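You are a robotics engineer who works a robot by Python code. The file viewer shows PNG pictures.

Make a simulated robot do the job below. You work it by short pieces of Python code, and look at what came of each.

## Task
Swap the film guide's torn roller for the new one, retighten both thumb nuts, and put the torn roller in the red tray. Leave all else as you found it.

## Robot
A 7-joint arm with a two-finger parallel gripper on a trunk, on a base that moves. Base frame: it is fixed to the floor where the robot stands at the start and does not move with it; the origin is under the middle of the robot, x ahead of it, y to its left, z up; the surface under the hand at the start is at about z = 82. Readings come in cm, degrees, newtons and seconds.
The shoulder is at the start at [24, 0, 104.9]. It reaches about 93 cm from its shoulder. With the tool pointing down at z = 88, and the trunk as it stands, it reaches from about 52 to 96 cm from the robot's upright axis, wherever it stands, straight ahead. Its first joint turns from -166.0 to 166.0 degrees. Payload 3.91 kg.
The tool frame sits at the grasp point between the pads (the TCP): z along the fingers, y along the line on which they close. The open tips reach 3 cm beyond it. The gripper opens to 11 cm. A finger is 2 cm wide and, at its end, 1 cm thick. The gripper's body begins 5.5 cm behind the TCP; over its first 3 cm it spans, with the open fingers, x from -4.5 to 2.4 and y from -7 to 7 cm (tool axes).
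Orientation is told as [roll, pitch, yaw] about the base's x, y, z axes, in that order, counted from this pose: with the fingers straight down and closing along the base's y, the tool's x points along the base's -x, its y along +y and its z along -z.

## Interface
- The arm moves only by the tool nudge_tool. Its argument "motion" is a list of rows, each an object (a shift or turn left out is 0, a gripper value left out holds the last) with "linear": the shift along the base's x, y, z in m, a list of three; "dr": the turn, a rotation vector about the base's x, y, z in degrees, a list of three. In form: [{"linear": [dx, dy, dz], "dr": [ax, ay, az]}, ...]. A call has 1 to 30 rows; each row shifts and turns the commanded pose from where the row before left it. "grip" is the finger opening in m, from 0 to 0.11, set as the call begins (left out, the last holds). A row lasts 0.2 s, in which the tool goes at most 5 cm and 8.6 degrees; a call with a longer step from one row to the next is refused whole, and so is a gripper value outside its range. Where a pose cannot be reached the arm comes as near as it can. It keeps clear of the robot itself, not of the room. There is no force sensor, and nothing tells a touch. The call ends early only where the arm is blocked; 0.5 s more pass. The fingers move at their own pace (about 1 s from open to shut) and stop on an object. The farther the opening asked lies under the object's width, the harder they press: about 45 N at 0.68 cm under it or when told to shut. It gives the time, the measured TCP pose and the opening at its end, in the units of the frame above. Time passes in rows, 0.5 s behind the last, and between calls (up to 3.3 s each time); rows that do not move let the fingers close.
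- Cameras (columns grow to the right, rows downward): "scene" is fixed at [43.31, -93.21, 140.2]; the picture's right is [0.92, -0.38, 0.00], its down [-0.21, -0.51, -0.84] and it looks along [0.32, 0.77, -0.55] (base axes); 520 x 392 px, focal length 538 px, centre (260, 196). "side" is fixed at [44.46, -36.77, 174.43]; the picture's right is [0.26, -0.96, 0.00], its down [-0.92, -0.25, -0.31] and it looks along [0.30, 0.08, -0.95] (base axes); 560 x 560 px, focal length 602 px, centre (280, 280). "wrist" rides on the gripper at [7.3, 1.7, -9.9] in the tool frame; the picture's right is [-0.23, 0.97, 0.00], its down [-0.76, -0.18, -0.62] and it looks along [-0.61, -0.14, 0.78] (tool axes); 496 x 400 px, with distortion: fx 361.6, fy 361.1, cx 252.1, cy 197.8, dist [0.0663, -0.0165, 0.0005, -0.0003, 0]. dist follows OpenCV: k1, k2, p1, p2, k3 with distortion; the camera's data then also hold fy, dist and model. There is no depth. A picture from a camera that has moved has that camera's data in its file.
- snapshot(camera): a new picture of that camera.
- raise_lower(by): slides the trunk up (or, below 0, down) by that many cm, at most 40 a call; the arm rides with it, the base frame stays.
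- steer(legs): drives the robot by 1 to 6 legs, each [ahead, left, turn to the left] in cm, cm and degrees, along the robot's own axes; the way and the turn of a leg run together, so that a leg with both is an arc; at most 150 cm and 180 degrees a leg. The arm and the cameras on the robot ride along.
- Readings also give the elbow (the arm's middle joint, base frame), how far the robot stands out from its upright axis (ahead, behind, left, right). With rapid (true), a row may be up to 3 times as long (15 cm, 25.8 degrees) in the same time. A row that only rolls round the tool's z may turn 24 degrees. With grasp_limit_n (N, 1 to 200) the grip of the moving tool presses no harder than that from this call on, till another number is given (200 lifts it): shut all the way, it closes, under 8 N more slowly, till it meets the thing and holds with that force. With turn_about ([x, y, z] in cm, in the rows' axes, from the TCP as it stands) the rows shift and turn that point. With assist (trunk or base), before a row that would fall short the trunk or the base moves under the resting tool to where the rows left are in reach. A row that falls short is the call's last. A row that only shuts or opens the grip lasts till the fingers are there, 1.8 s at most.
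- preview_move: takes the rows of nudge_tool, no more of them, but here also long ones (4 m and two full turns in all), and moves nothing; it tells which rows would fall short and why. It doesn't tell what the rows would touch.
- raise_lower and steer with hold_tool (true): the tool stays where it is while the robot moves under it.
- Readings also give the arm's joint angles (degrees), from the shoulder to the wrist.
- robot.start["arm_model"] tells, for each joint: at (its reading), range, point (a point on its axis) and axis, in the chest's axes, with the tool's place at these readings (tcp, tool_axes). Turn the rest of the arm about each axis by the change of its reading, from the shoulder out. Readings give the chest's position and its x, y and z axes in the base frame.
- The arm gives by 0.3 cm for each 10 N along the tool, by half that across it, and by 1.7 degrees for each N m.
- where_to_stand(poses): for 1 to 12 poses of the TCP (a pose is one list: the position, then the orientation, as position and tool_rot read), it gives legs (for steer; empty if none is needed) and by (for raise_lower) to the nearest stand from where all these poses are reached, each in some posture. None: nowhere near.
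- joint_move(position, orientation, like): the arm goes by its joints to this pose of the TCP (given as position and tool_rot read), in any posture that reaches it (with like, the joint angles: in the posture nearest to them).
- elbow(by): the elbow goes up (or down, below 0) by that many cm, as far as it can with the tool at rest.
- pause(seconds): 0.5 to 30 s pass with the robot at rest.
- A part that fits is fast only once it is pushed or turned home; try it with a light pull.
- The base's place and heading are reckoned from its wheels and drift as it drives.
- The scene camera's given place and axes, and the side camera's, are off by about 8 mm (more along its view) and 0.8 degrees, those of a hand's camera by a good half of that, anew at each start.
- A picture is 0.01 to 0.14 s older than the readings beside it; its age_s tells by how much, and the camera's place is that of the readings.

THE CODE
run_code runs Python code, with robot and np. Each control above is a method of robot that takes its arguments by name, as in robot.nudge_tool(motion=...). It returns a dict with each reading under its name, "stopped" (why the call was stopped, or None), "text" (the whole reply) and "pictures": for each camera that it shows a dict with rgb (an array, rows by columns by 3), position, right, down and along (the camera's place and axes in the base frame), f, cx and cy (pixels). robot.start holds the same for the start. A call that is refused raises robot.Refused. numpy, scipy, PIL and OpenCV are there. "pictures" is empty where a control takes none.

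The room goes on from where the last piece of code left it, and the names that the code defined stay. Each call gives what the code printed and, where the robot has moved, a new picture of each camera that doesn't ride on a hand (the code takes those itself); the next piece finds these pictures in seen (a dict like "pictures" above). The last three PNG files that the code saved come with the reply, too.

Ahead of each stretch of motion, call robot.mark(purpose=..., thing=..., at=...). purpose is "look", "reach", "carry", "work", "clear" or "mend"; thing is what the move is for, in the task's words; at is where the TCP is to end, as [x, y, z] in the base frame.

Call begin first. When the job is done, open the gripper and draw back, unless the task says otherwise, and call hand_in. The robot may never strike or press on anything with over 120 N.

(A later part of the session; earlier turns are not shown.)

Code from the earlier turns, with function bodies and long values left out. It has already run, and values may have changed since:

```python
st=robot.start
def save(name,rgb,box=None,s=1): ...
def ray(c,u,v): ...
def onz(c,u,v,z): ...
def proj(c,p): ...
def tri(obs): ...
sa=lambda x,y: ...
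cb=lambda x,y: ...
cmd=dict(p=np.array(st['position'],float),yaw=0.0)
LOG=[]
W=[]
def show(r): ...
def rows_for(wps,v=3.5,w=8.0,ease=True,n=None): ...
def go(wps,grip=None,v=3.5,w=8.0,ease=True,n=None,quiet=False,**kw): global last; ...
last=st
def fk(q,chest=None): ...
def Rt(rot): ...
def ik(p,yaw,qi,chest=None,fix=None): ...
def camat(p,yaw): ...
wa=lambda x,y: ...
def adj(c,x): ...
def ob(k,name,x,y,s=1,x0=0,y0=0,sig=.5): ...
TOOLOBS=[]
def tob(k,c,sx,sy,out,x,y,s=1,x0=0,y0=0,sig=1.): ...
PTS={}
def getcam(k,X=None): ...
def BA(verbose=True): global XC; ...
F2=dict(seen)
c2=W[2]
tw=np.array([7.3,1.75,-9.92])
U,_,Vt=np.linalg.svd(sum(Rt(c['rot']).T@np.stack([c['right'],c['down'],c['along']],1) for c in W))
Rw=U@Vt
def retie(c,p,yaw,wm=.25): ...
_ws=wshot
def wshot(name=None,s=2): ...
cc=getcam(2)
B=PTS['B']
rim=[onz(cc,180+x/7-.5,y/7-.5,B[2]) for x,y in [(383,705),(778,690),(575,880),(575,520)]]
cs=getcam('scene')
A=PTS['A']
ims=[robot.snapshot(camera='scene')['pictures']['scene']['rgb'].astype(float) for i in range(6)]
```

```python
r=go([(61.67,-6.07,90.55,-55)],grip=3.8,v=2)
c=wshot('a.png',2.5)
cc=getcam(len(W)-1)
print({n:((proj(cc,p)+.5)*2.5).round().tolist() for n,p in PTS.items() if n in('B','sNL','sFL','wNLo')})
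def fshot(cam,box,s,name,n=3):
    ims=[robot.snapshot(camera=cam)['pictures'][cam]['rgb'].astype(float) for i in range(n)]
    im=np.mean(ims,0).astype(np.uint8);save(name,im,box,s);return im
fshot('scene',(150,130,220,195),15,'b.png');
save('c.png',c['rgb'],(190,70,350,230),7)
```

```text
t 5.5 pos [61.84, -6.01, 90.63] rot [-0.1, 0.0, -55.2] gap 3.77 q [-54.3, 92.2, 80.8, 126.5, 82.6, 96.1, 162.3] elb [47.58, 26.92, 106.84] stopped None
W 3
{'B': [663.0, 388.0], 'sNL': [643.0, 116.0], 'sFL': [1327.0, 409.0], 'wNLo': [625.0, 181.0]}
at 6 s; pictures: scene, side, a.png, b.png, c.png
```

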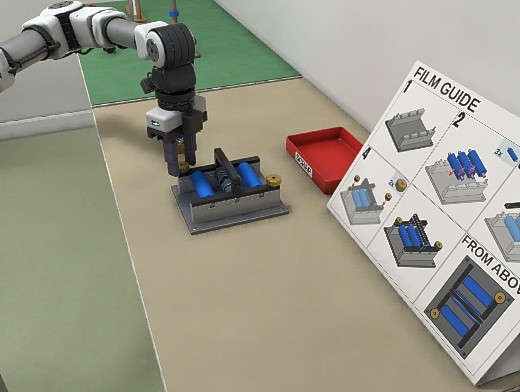

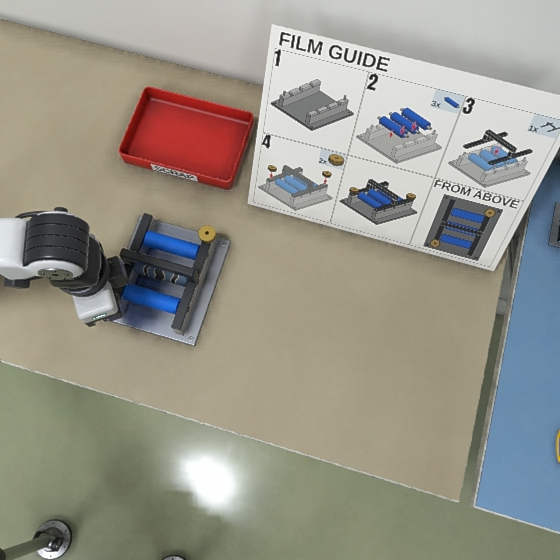

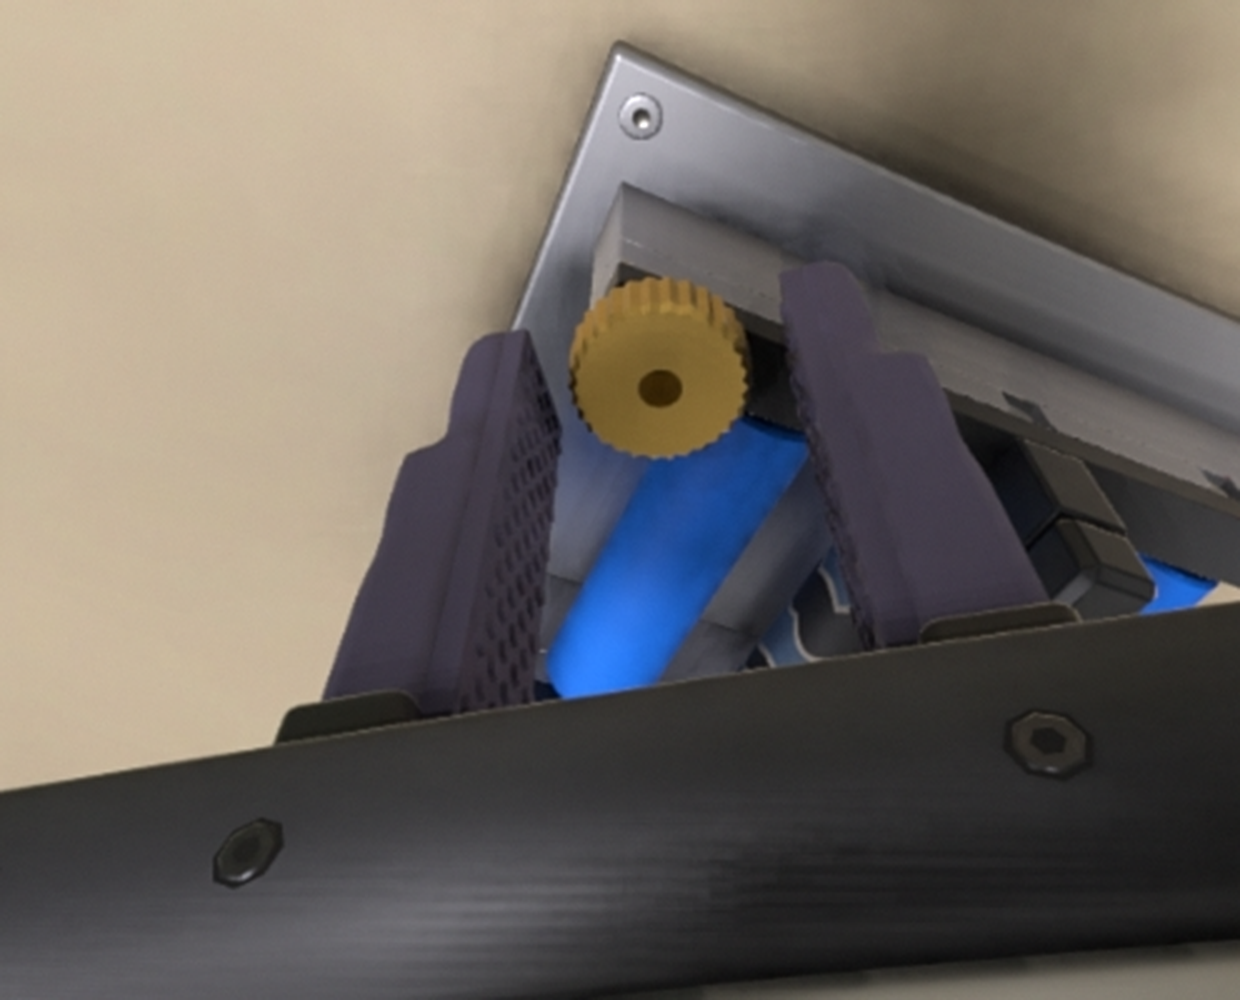

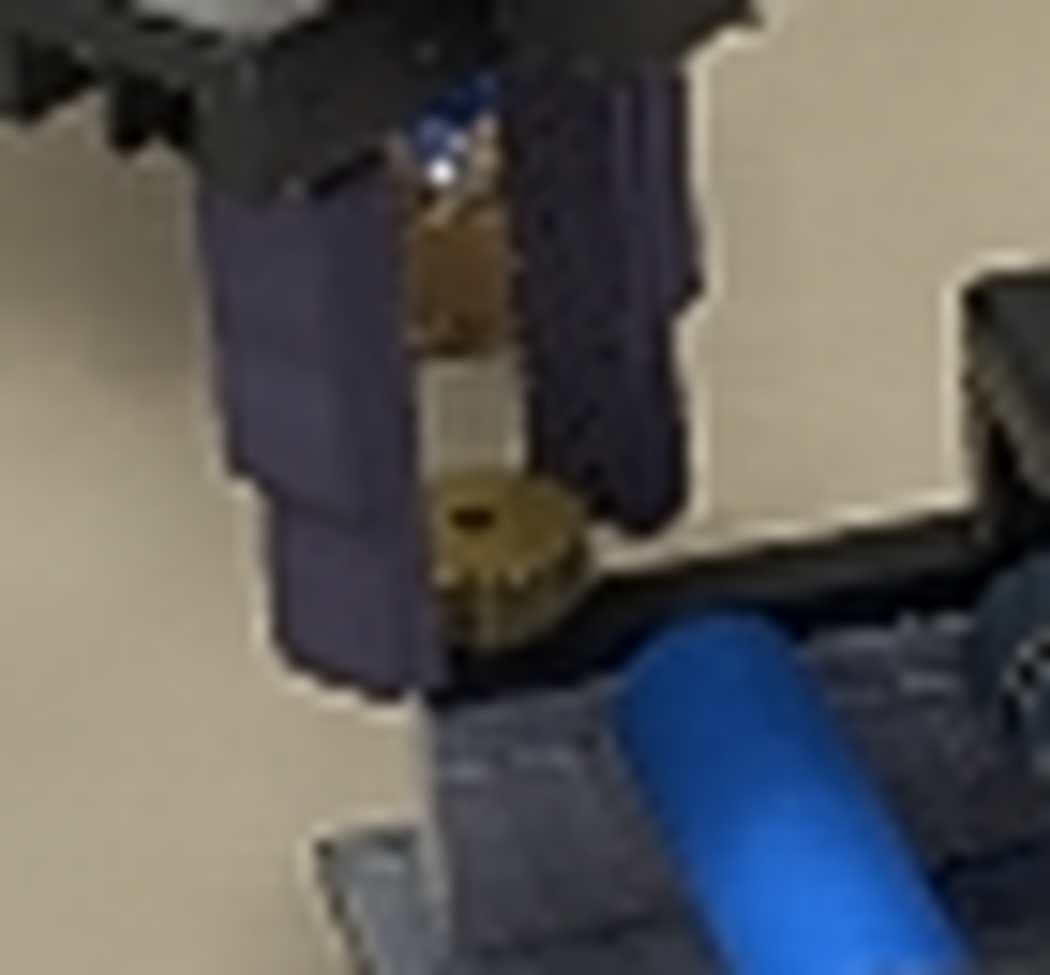

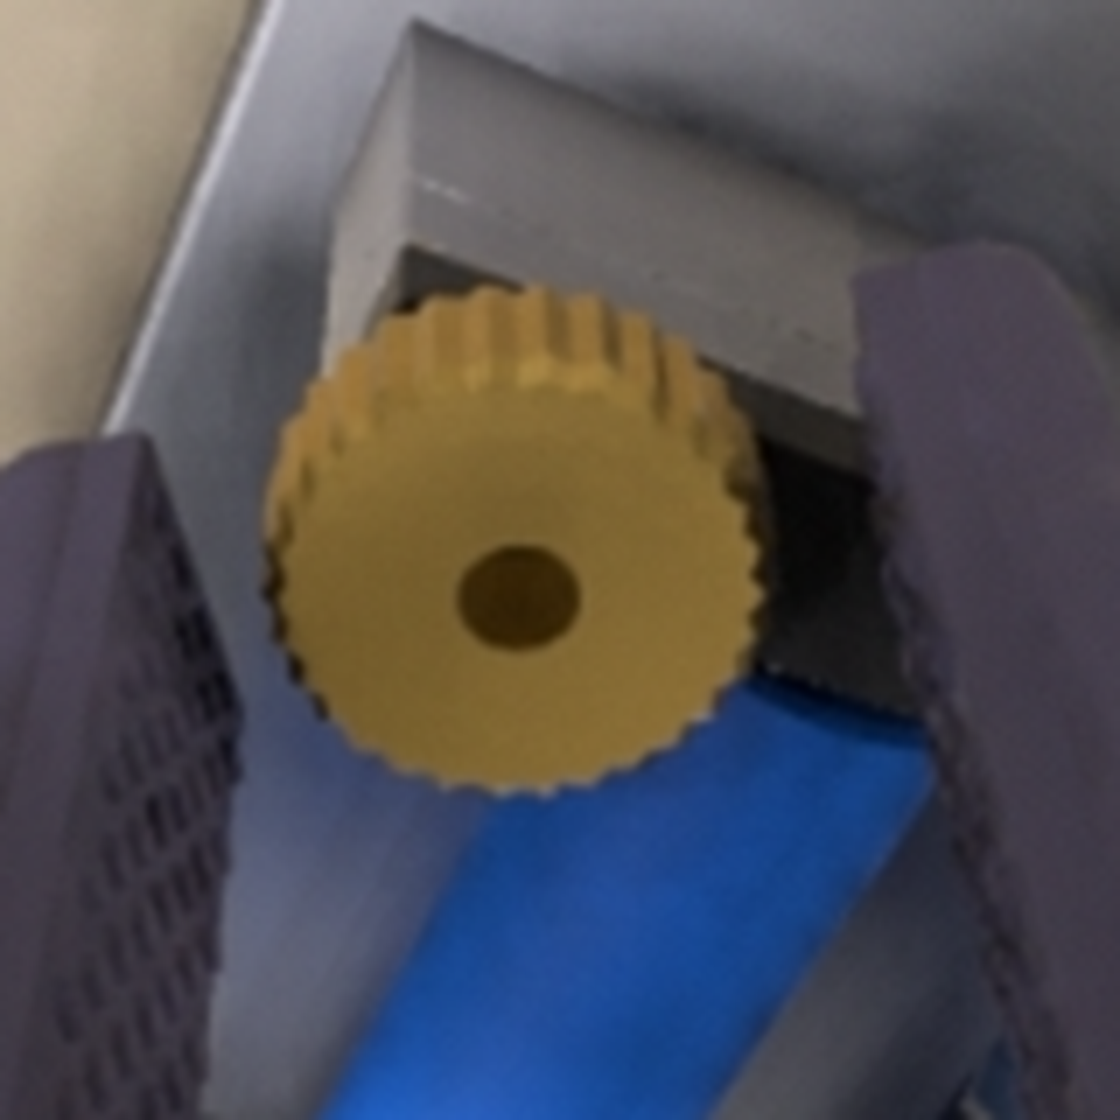

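```python
ob(3,'B',519,598,7,190,70,.4);ob(3,'wNLo',414,18,7,190,70,.6);ob(3,'sNL',641,117,2.5,0,0,.5)
BA(False);print(PTS['B'],PTS['A'])
def grip(g,**kw):
    global last
    r=robot.nudge_tool(motion=[dict(linear=[0,0,0],dr=[0,0,0])],grip=g/100,**kw);last=r;LOG.append({k:x for k,x in r.items() if k!='pictures'});show(r);return r
def roll(a,grip=None,w=20,**kw):
    return go([(*cmd['p'],cmd['yaw']+a)],grip=grip,w=w,**kw)
def tl(c,p):  # point in tool frame
    return Rt(c['rot']).T@(np.array(p)-c['tcp'])
pv=robot.preview_move(motion=[dict(linear=[0,0,0.0001],dr=[0,0,20])]*16);print(pv['text'])
robot.mark(purpose='work',thing='near thumb nut',at=[61.67,-6.07,90.55])
grip(0)
c=wshot();save('a.png',c['rgb'],(190,70,350,230),5)
roll(110)
c=wshot('b.png',2.5);save('c.png',c['rgb'],(190,70,350,230),5)
```

```text
cams [-0.48  0.02  0.62  0.05 -0.27  0.11] [-0.45 -0.19  1.78 -0.76 -0.65 -0.06] [-0.11 -0.07 -0.15 -0.03  0.22  0.14] [-0.06 -0.01] rms 0.34588589870120534
[61.66 -6.08 88.53] [ 75.7  -16.75  88.53]
every row is in reach
t 6.3 pos [61.79, -6.05, 90.63] rot [-0.1, 0.1, -55.2] gap 2.63 q [-54.2, 92.2, 80.8, 126.6, 82.6, 96.1, 162.2] elb [47.91, 26.96, 106.83] stopped None
W 4
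t 8.1 pos [61.79, -5.96, 90.66] rot [0.0, 0.0, 55.4] gap 2.62 q [-55.4, 99.6, 84.4, 126.7, 79.0, 88.7, 52.9] elb [47.18, 27.25, 111.06] stopped None
W 5
at 8 s; pictures: scene, side, a.png, b.png, c.png
```

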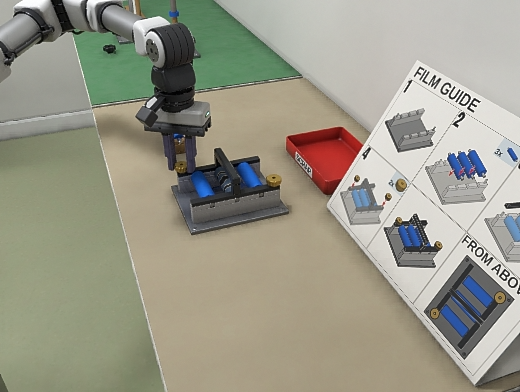

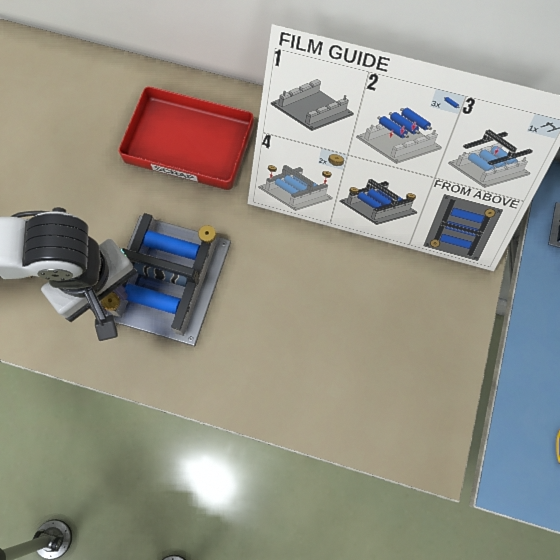

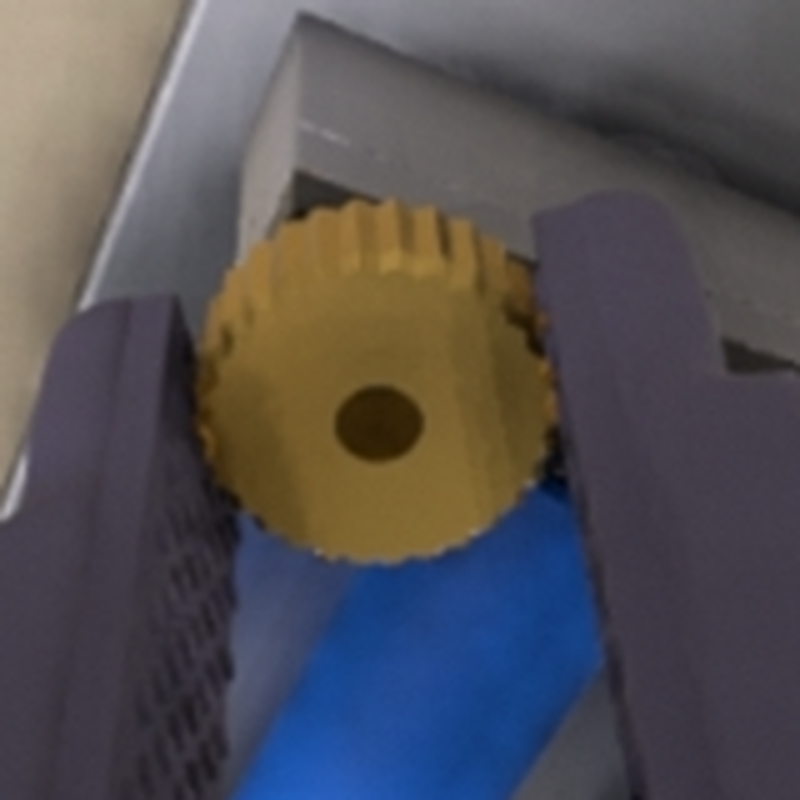

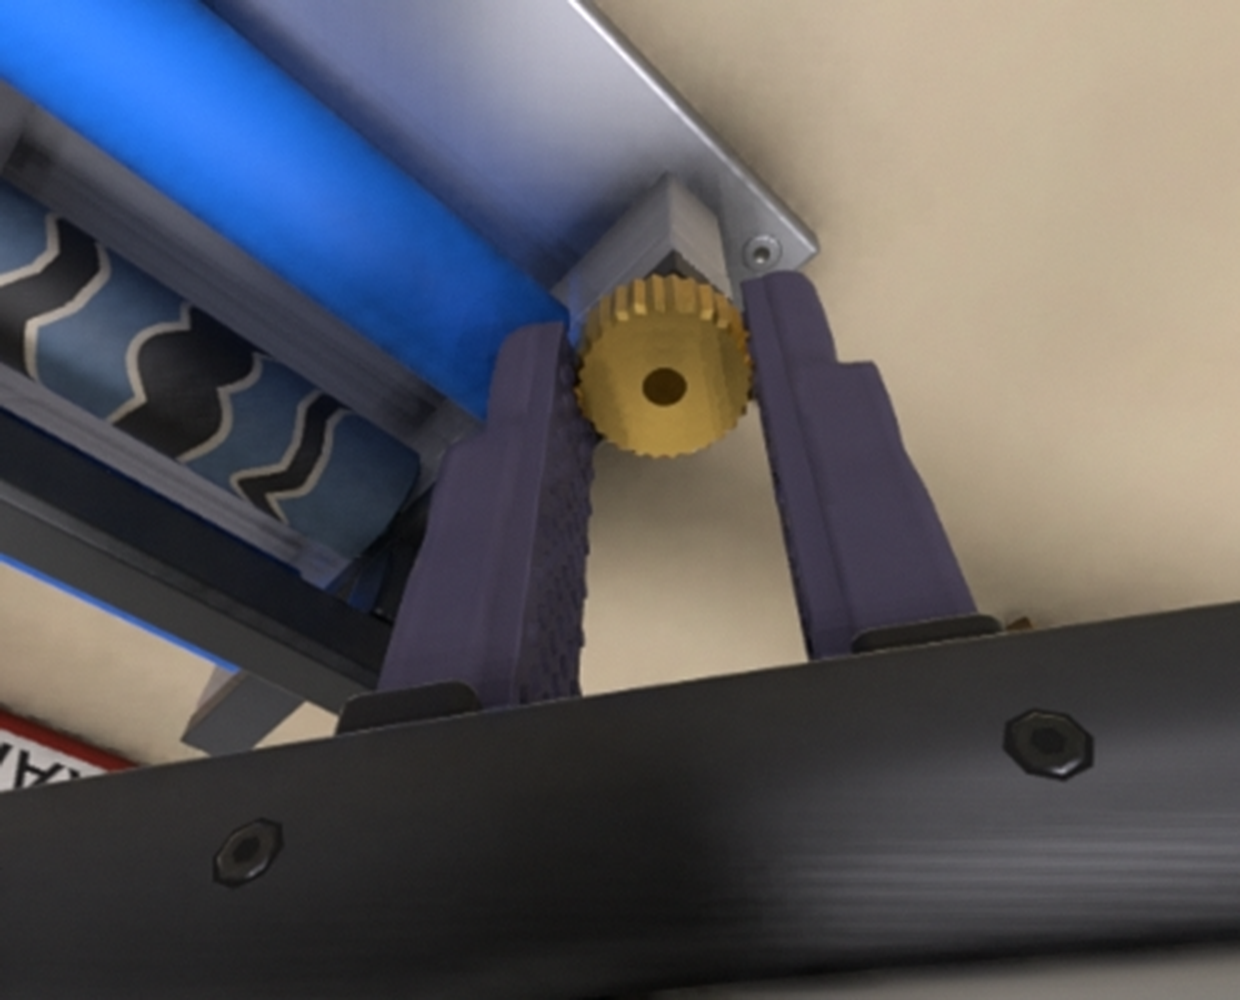

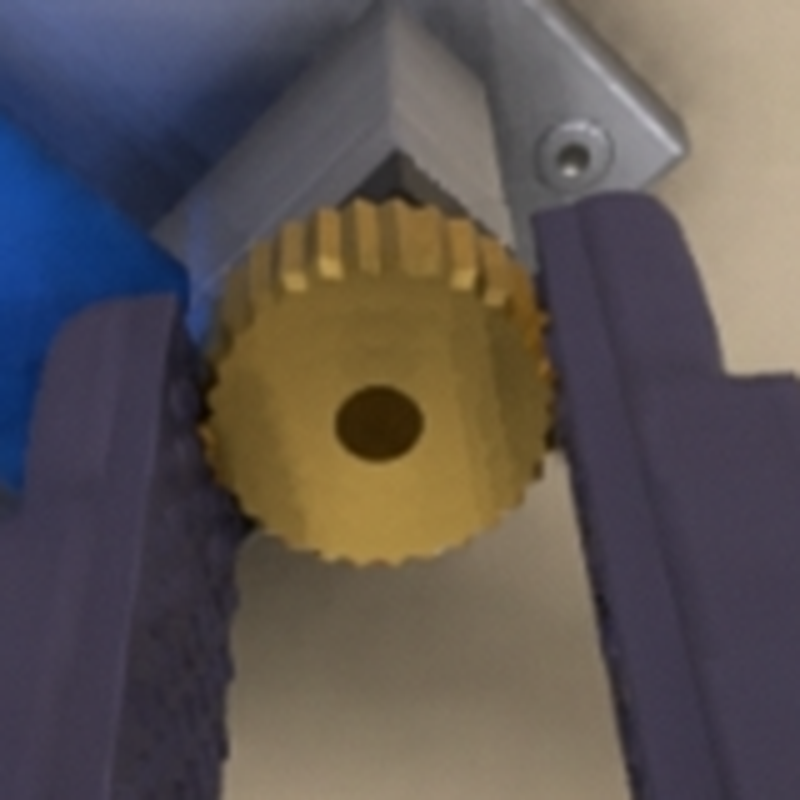

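```python
r=roll(220);print(r['text'])
c=wshot('b.png',2.5);save('c.png',c['rgb'],(190,70,350,230),5)
fshot('scene',(150,130,220,195),15,'a.png');
```

```text
t 11.0 pos [61.65, -6.07, 90.58] rot [-0.1, 0.0, -84.6] gap 2.62 q [-55.9, 111.7, 90.0, 126.6, 72.2, 77.3, -164.0] elb [45.8, 25.49, 118.08] stopped None
clock: 11.0
position: [61.65, -6.07, 90.58]
tool_rot: [-0.1, 0.0, -84.6]
finger_gap: 2.62
joint angles: [-55.9, 111.7, 90.0, 126.6, 72.2, 77.3, -164.0]
elbow: [45.8, 25.49, 118.08]
joints allow a turn about the tool's z of: [340.0, -10.0]
trunk travel left (down, up): [-56.4, 11.9]
robot x, y, heading: [-0.16, -0.02, -0.2]
stands out: [67.4, 34.0, 34.0, 34.0]
chest position: [13.96, 0.08, 104.79]
chest axes: [[1.0, 0.0, 0.0002], [0.0, 1.0, -0.0001], [-0.0002, 0.0001, 1.0]]
W 6
at 11 s; pictures: scene, side, b.png, c.png, a.png
```

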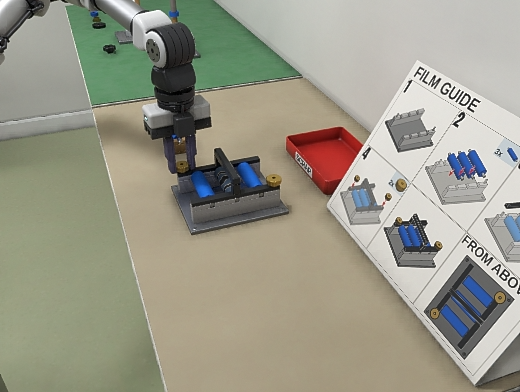

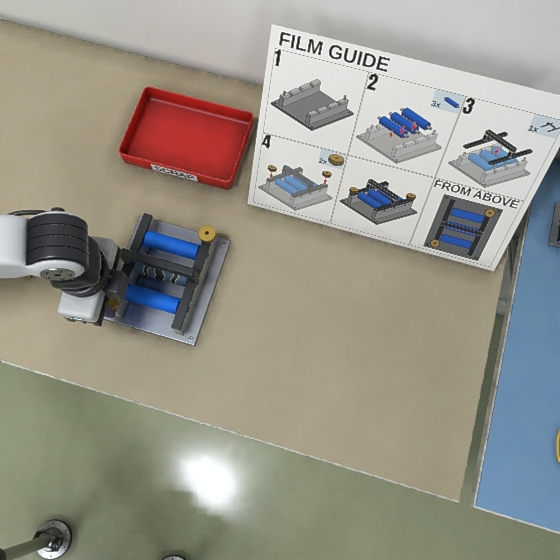

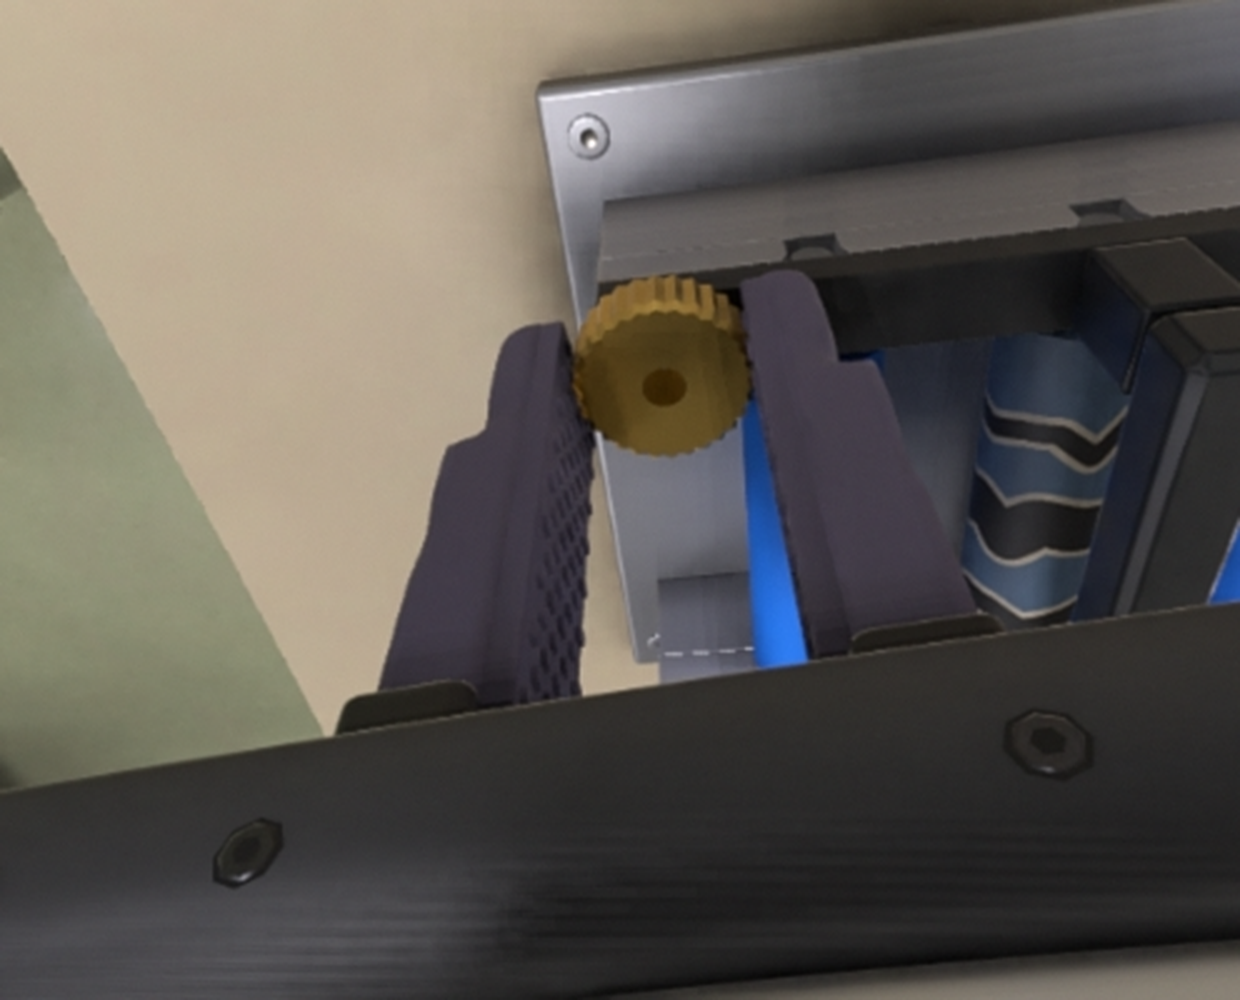

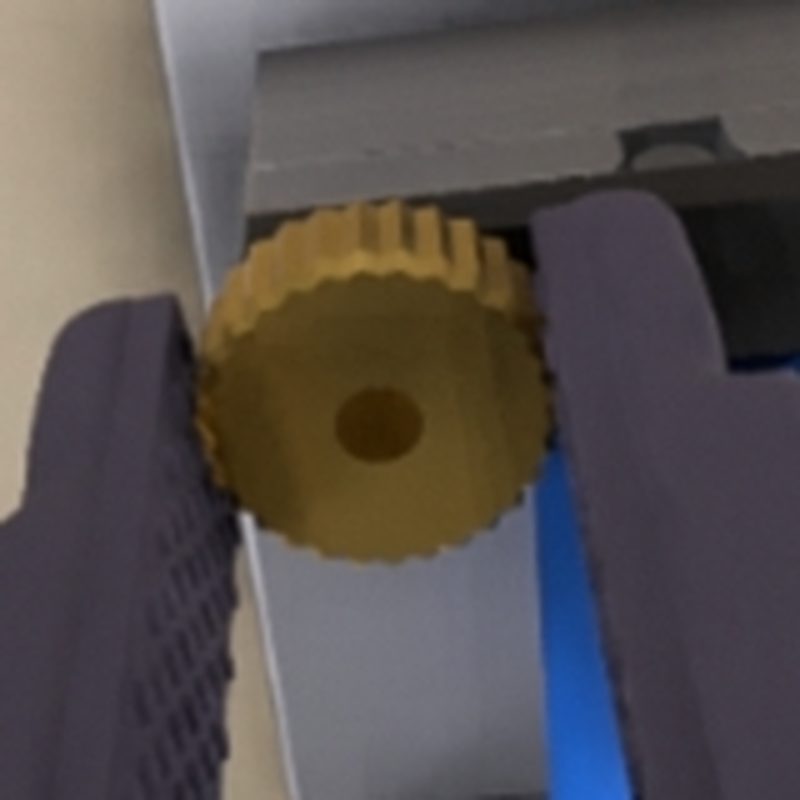

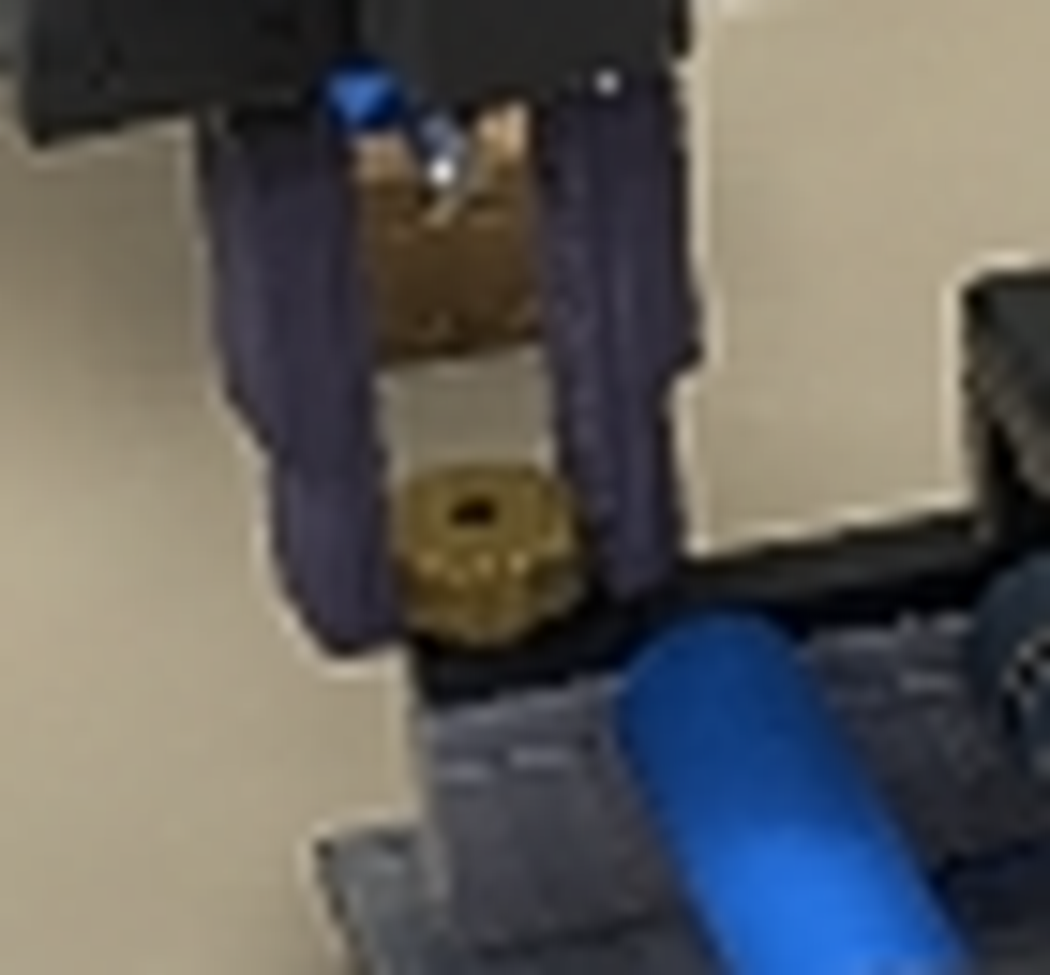

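```python
from scipy import ndimage as ndi
def hole(c,guess,rad=14):
    im=c['rgb'].astype(float);u0,v0=[int(round(x)) for x in guess]
    sub=im[v0-rad:v0+rad+1,u0-rad:u0+rad+1];g=ndi.gaussian_filter(sub[...,0]+sub[...,1],.5)
    yy,xx=np.mgrid[-rad:rad+1,-rad:rad+1];rr=np.hypot(xx,yy)
    lo=np.percentile(g[rr<rad*.8],8);hi=np.median(g[(rr>rad*.8)&(rr<=rad)])
    m=(g<(lo+hi)/2)&(rr<=rad);L,n=ndi.label(m);k=np.argmax(ndi.sum(m,L,range(1,n+1)))+1
    m=ndi.binary_fill_holes(L==k);md=ndi.binary_dilation(m)
    wgt=np.clip((hi-g)/(hi-lo)*2-.5,0,1)*md; wgt[ndi.binary_erosion(m)]=1
    return np.array([u0+(wgt*xx).sum()/wgt.sum(),v0+(wgt*yy).sum()/wgt.sum()]),wgt.sum()
for k in (3,4,5,6): print(k,hole(W[k],(264,155)))
def unwind(a,g=3.7,dz=0,w=22):
    """open, then roll"""
    global last
    rows,end=rows_for([(*cmd['p'],cmd['yaw']+a)],w=w)
    rows=[dict(linear=[0,0,0],dr=[0,0,0])]+rows
    r=robot.nudge_tool(motion=rows,grip=g/100);last=r;LOG.append({k:x for k,x in r.items() if k!='pictures'});cmd['yaw']=float(end[3]);show(r)
    if r['stopped']: print(r['text'])
    return r
r=unwind(-330)
c=wshot('b.png',2.5);print(hole(c,(264,155)))
```

```text
3 (array([263.57, 154.92]), np.float64(203.41270146904614))
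4 (array([265.23, 154.26]), np.float64(204.95967437307968))
5 (array([265.29, 154.13]), np.float64(206.0019117337373))
6 (array([265.13, 154.26]), np.float64(202.46721499627728))
t 15.4 pos [61.53, -5.97, 90.59] rot [-0.2, -0.2, -55.1] gap 3.72 q [-54.1, 90.3, 80.3, 126.7, 83.8, 97.4, 162.0] elb [47.76, 27.09, 105.83] stopped None
W 7
(array([264.66, 156.  ]), np.float64(205.00323918832154))
at 15 s; pictures: scene, side, b.png
```

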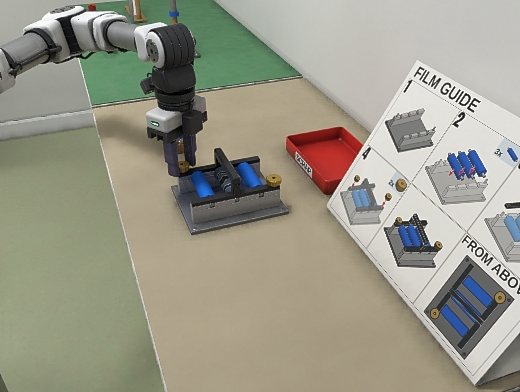

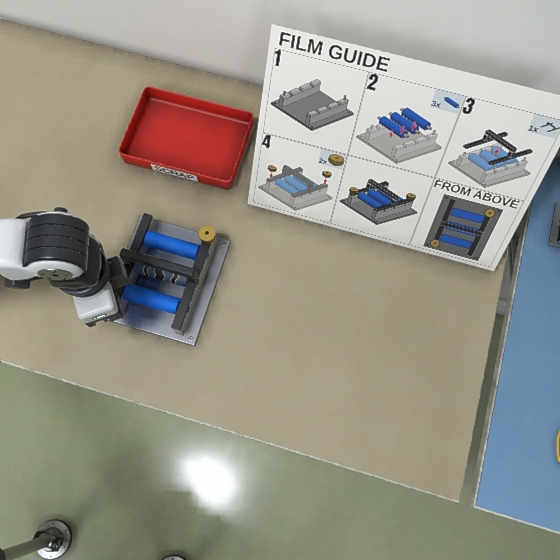

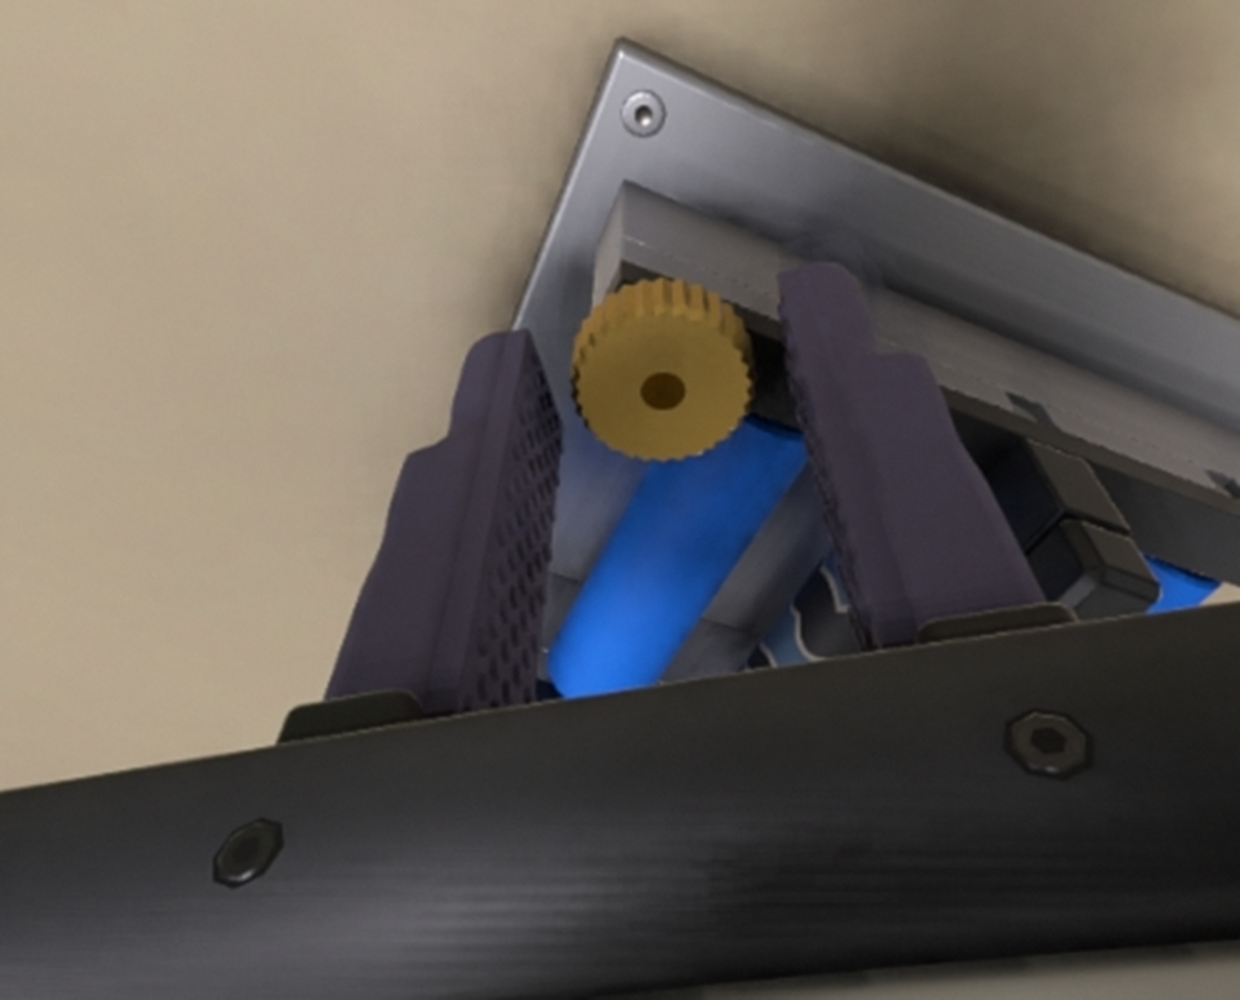

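```python
def stroke(a,dz=0,g=0,w=22,**kw):
    """close, then roll by a while rising by dz"""
    global last
    rows,end=rows_for([(*(cmd['p']+[0,0,dz]),cmd['yaw']+a)],w=w)
    Z=dict(linear=[0,0,0],dr=[0,0,0])
    try:
        r=robot.nudge_tool(motion=[Z]+rows,grip=g/100,**kw)
    except robot.Refused as e:
        print('refused',e);return None
    last=r;LOG.append({k:x for k,x in r.items() if k!='pictures'});cmd['yaw']=float(end[3]);cmd['p']=end[:3].copy();show(r)
    if r['stopped']: print(r['text'])
    return r
grip(0)
rows,end=rows_for([(*(cmd['p']+[0,0,.4]),cmd['yaw']+330)],w=22)
try:
    r=go([(*(cmd['p']+[0,0,.4]),cmd['yaw']+330)],w=22)
except robot.Refused as e:
    print(e); roll(330,w=22); go([(*(cmd['p']+[0,0,.4]),cmd['yaw'])],n=1)
c=wshot('b.png',2.5);print(hole(c,(264,155)))
fshot('scene',(150,130,220,195),15,'a.png');
```

```text
t 16.1 pos [61.52, -5.98, 90.59] rot [-0.2, -0.2, -55.1] gap 2.61 q [-54.1, 90.3, 80.3, 126.7, 83.8, 97.4, 162.0] elb [47.76, 27.09, 105.83] stopped None
t 19.9 pos [61.61, -6.0, 90.66] rot [-0.1, -0.2, -85.0] gap 2.61 q [-55.9, 112.6, 90.7, 126.8, 71.9, 76.1, -163.5] elb [45.5, 25.65, 118.53] stopped None
W 8
(array([265.17, 155.69]), np.float64(202.54886377297203))
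at 20 s; pictures: scene, side, b.png, a.png
```

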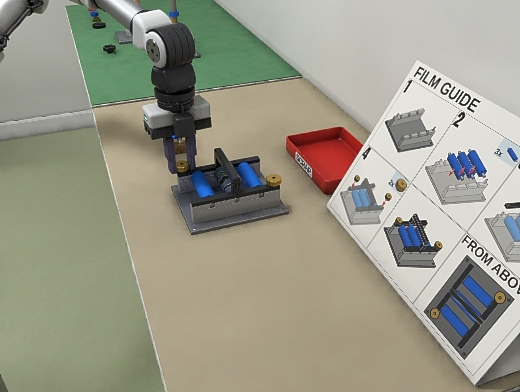

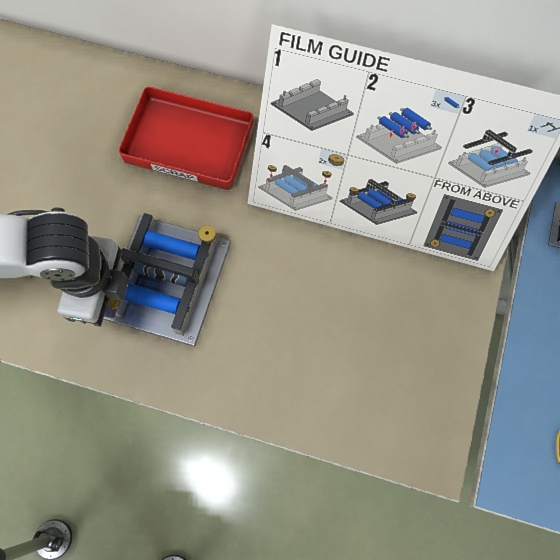

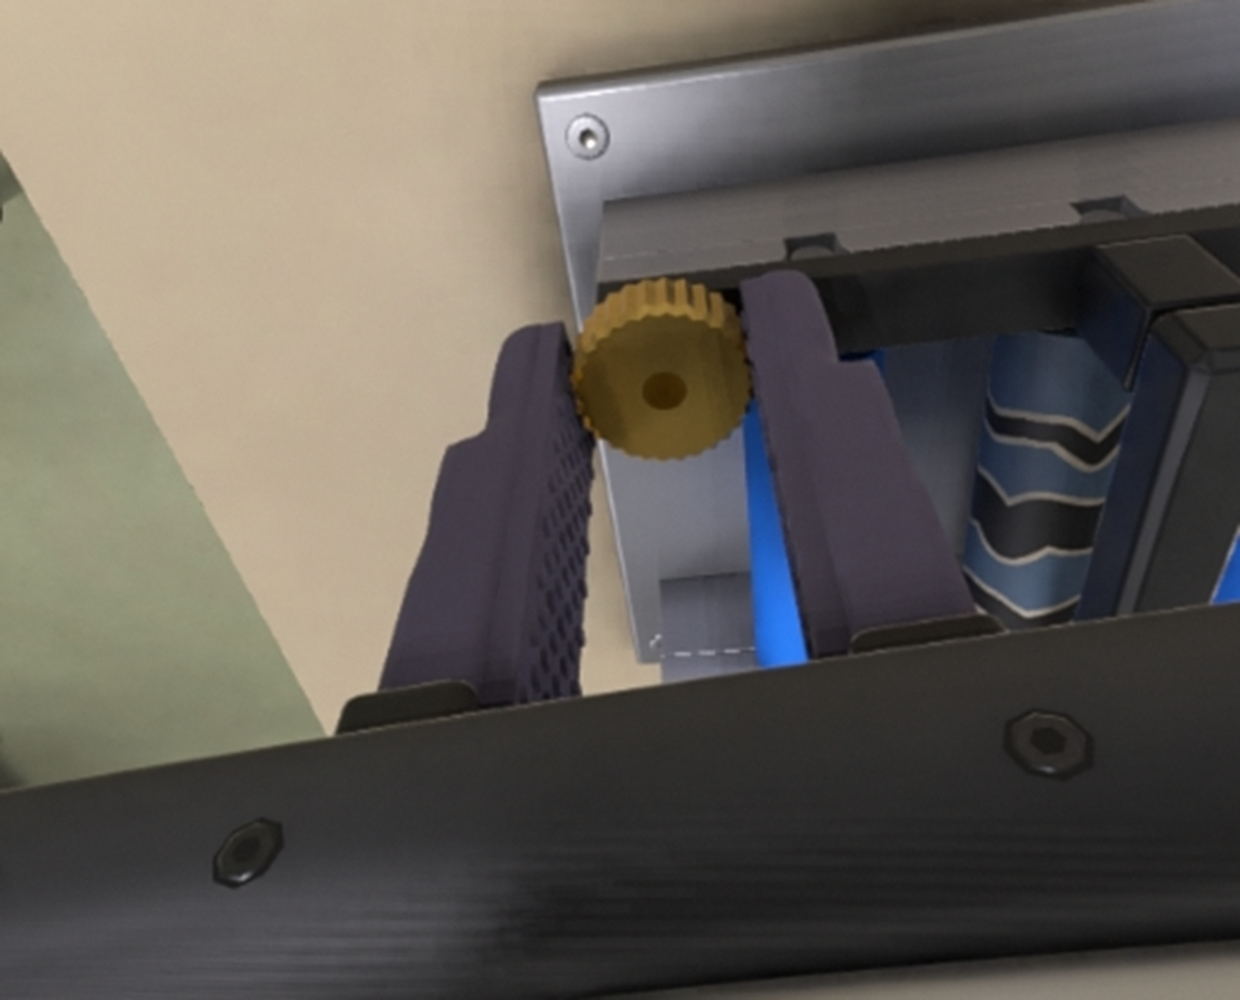

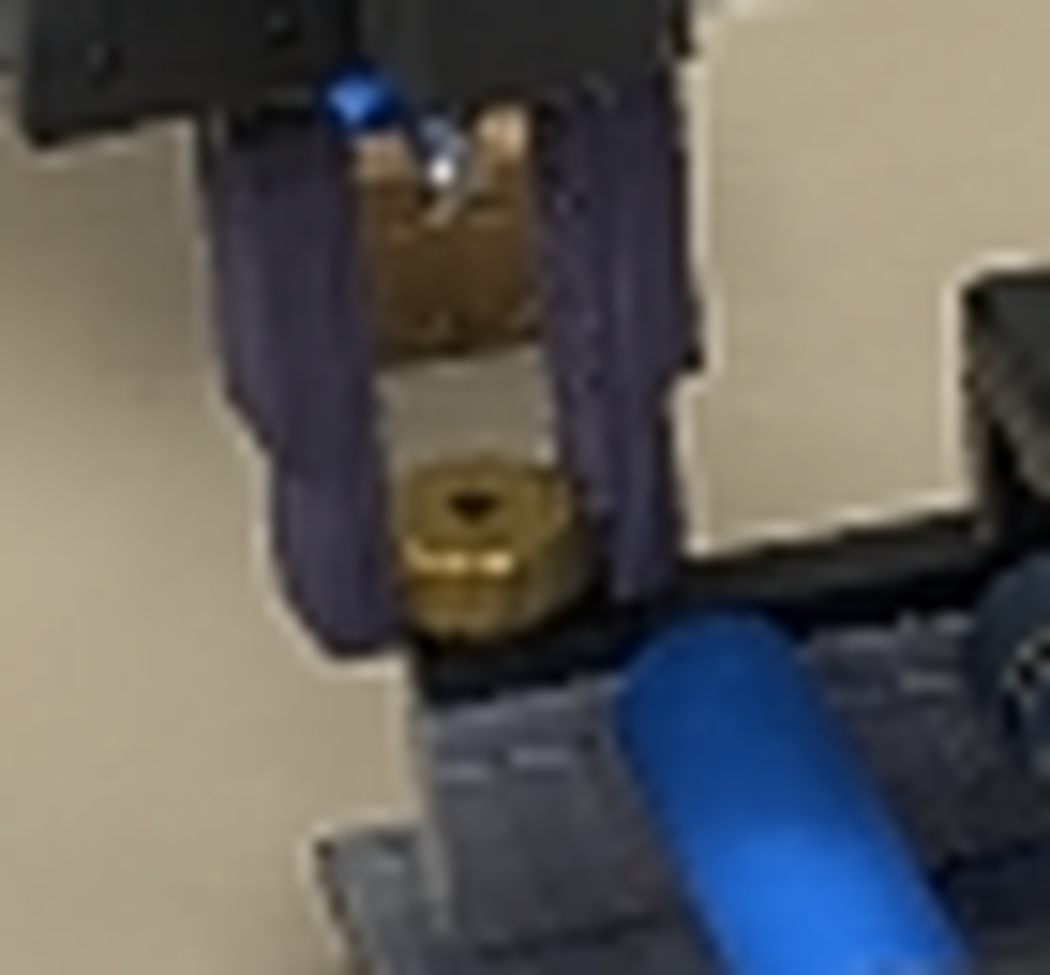

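```python
def unwind(a,z=None,g=3.7,w=22):
    global last
    p=cmd['p'].copy()
    if z is not None: p[2]=z
    rows,end=rows_for([(*p,cmd['yaw']+a)],w=w)
    rows=[dict(linear=[0,0,0],dr=[0,0,0])]+rows
    r=robot.nudge_tool(motion=rows,grip=g/100);last=r;LOG.append({k:x for k,x in r.items() if k!='pictures'});cmd['yaw']=float(end[3]);cmd['p']=p;show(r)
    if r['stopped']: print(r['text'])
    return r
unwind(-330,90.73)
c=wshot();print(hole(c,(264,155)))
grip(0)
r=go([(*(cmd['p']+[0,0,.4]),cmd['yaw']+330)],w=22);print(cmd)
c=wshot('b.png',2.5);print(hole(c,(264,155)))
fshot('scene',(150,130,220,195),15,'a.png');
```

```text
t 24.4 pos [61.63, -6.05, 90.95] rot [0.1, 0.2, -55.2] gap 3.71 q [-53.8, 90.6, 79.5, 126.6, 83.2, 98.2, 161.8] elb [48.03, 26.99, 106.16] stopped None
W 9
(array([266.48, 151.69]), np.float64(200.02717432641904))
t 25.2 pos [61.67, -6.02, 90.95] rot [0.0, 0.2, -55.1] gap 2.62 q [-53.8, 90.6, 79.5, 126.6, 83.3, 98.2, 161.8] elb [48.03, 26.99, 106.16] stopped None
t 29.0 pos [61.54, -6.04, 90.97] rot [-0.1, 0.0, -84.9] gap 2.61 q [-55.9, 109.3, 88.6, 126.5, 73.4, 79.7, -164.5] elb [45.94, 26.18, 116.97] stopped None
{'p': array([61.67, -6.07, 91.13]), 'yaw': 275.0}
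W 10
(array([264.83, 151.67]), np.float64(202.55966226023318))
at 29 s; pictures: scene, side, b.png, a.png
```

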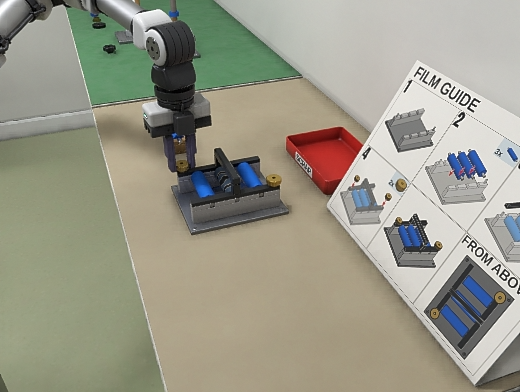

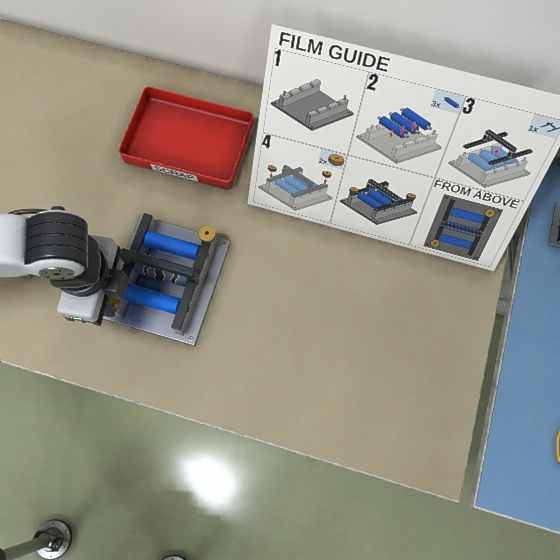

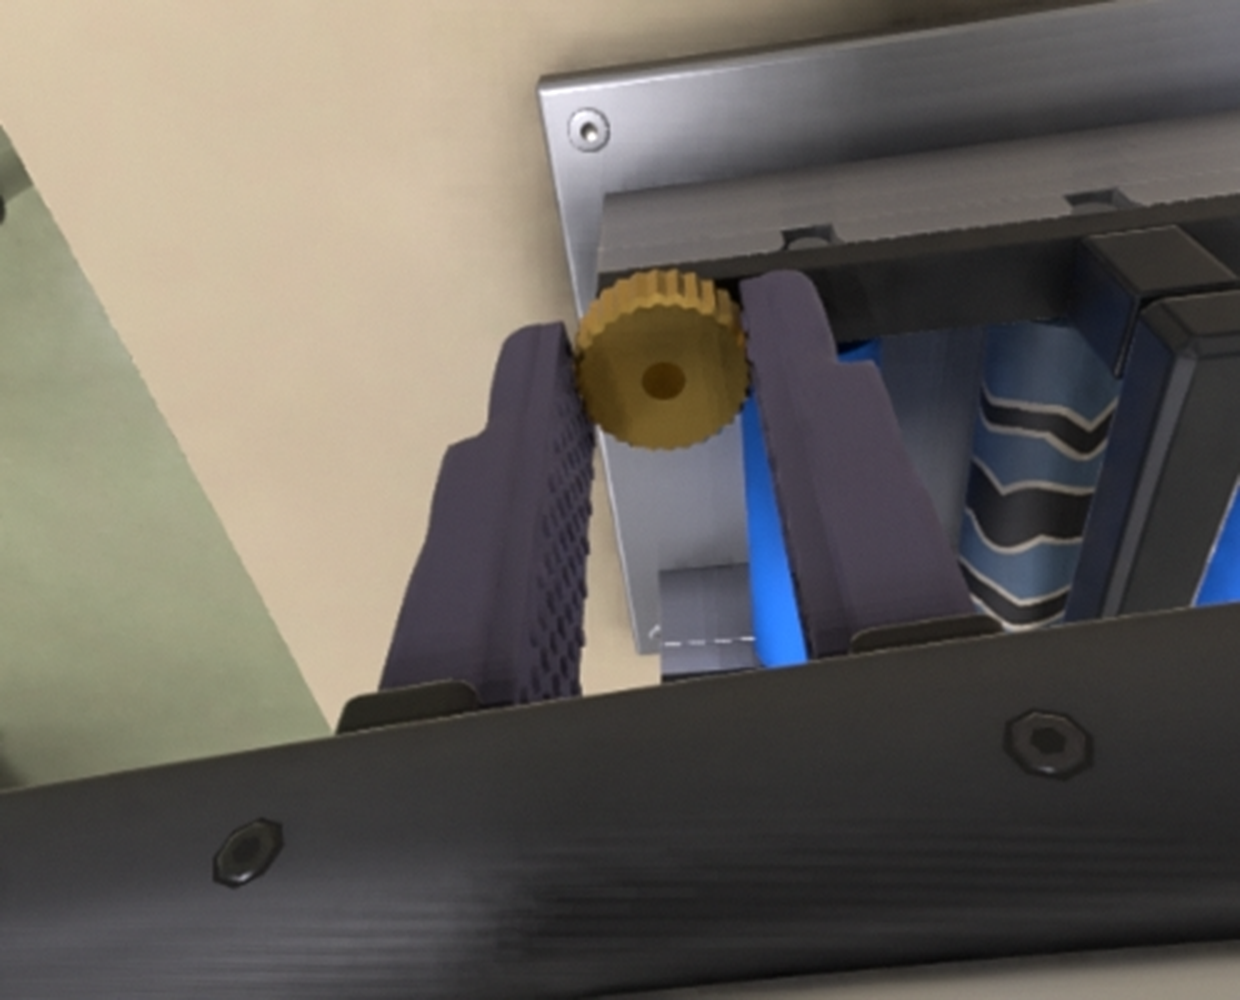

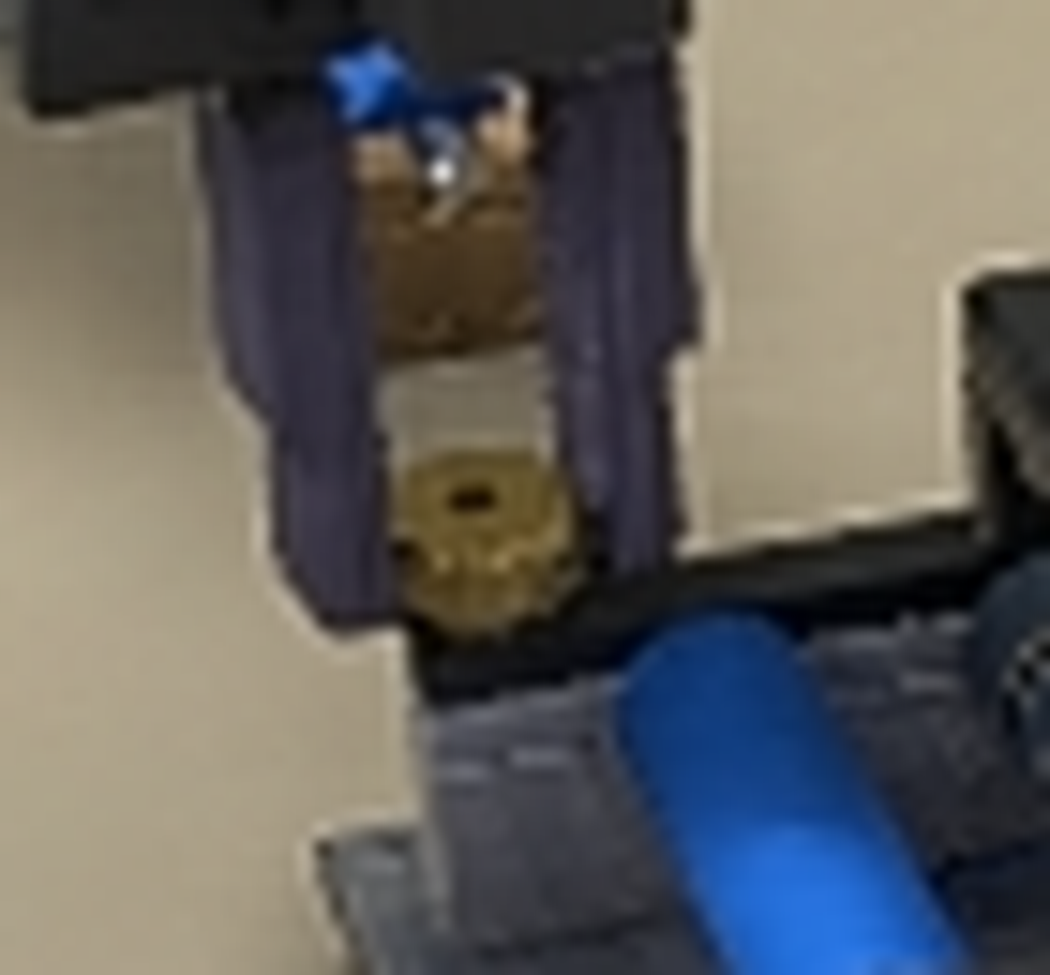

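```python
unwind(-330,90.8)
c=wshot('b.png',2.5);print(hole(c,(264,155)))
fshot('scene',(150,130,220,195),15,'a.png');
```

```text
t 33.3 pos [61.54, -6.01, 91.01] rot [0.1, 0.2, -54.9] gap 3.7 q [-53.5, 89.8, 78.3, 126.5, 83.2, 99.6, 161.5] elb [48.4, 26.85, 105.44] stopped None
W 11
(array([265.53, 152.15]), np.float64(198.10627446834937))
at 33 s; pictures: scene, side, b.png, a.png
```

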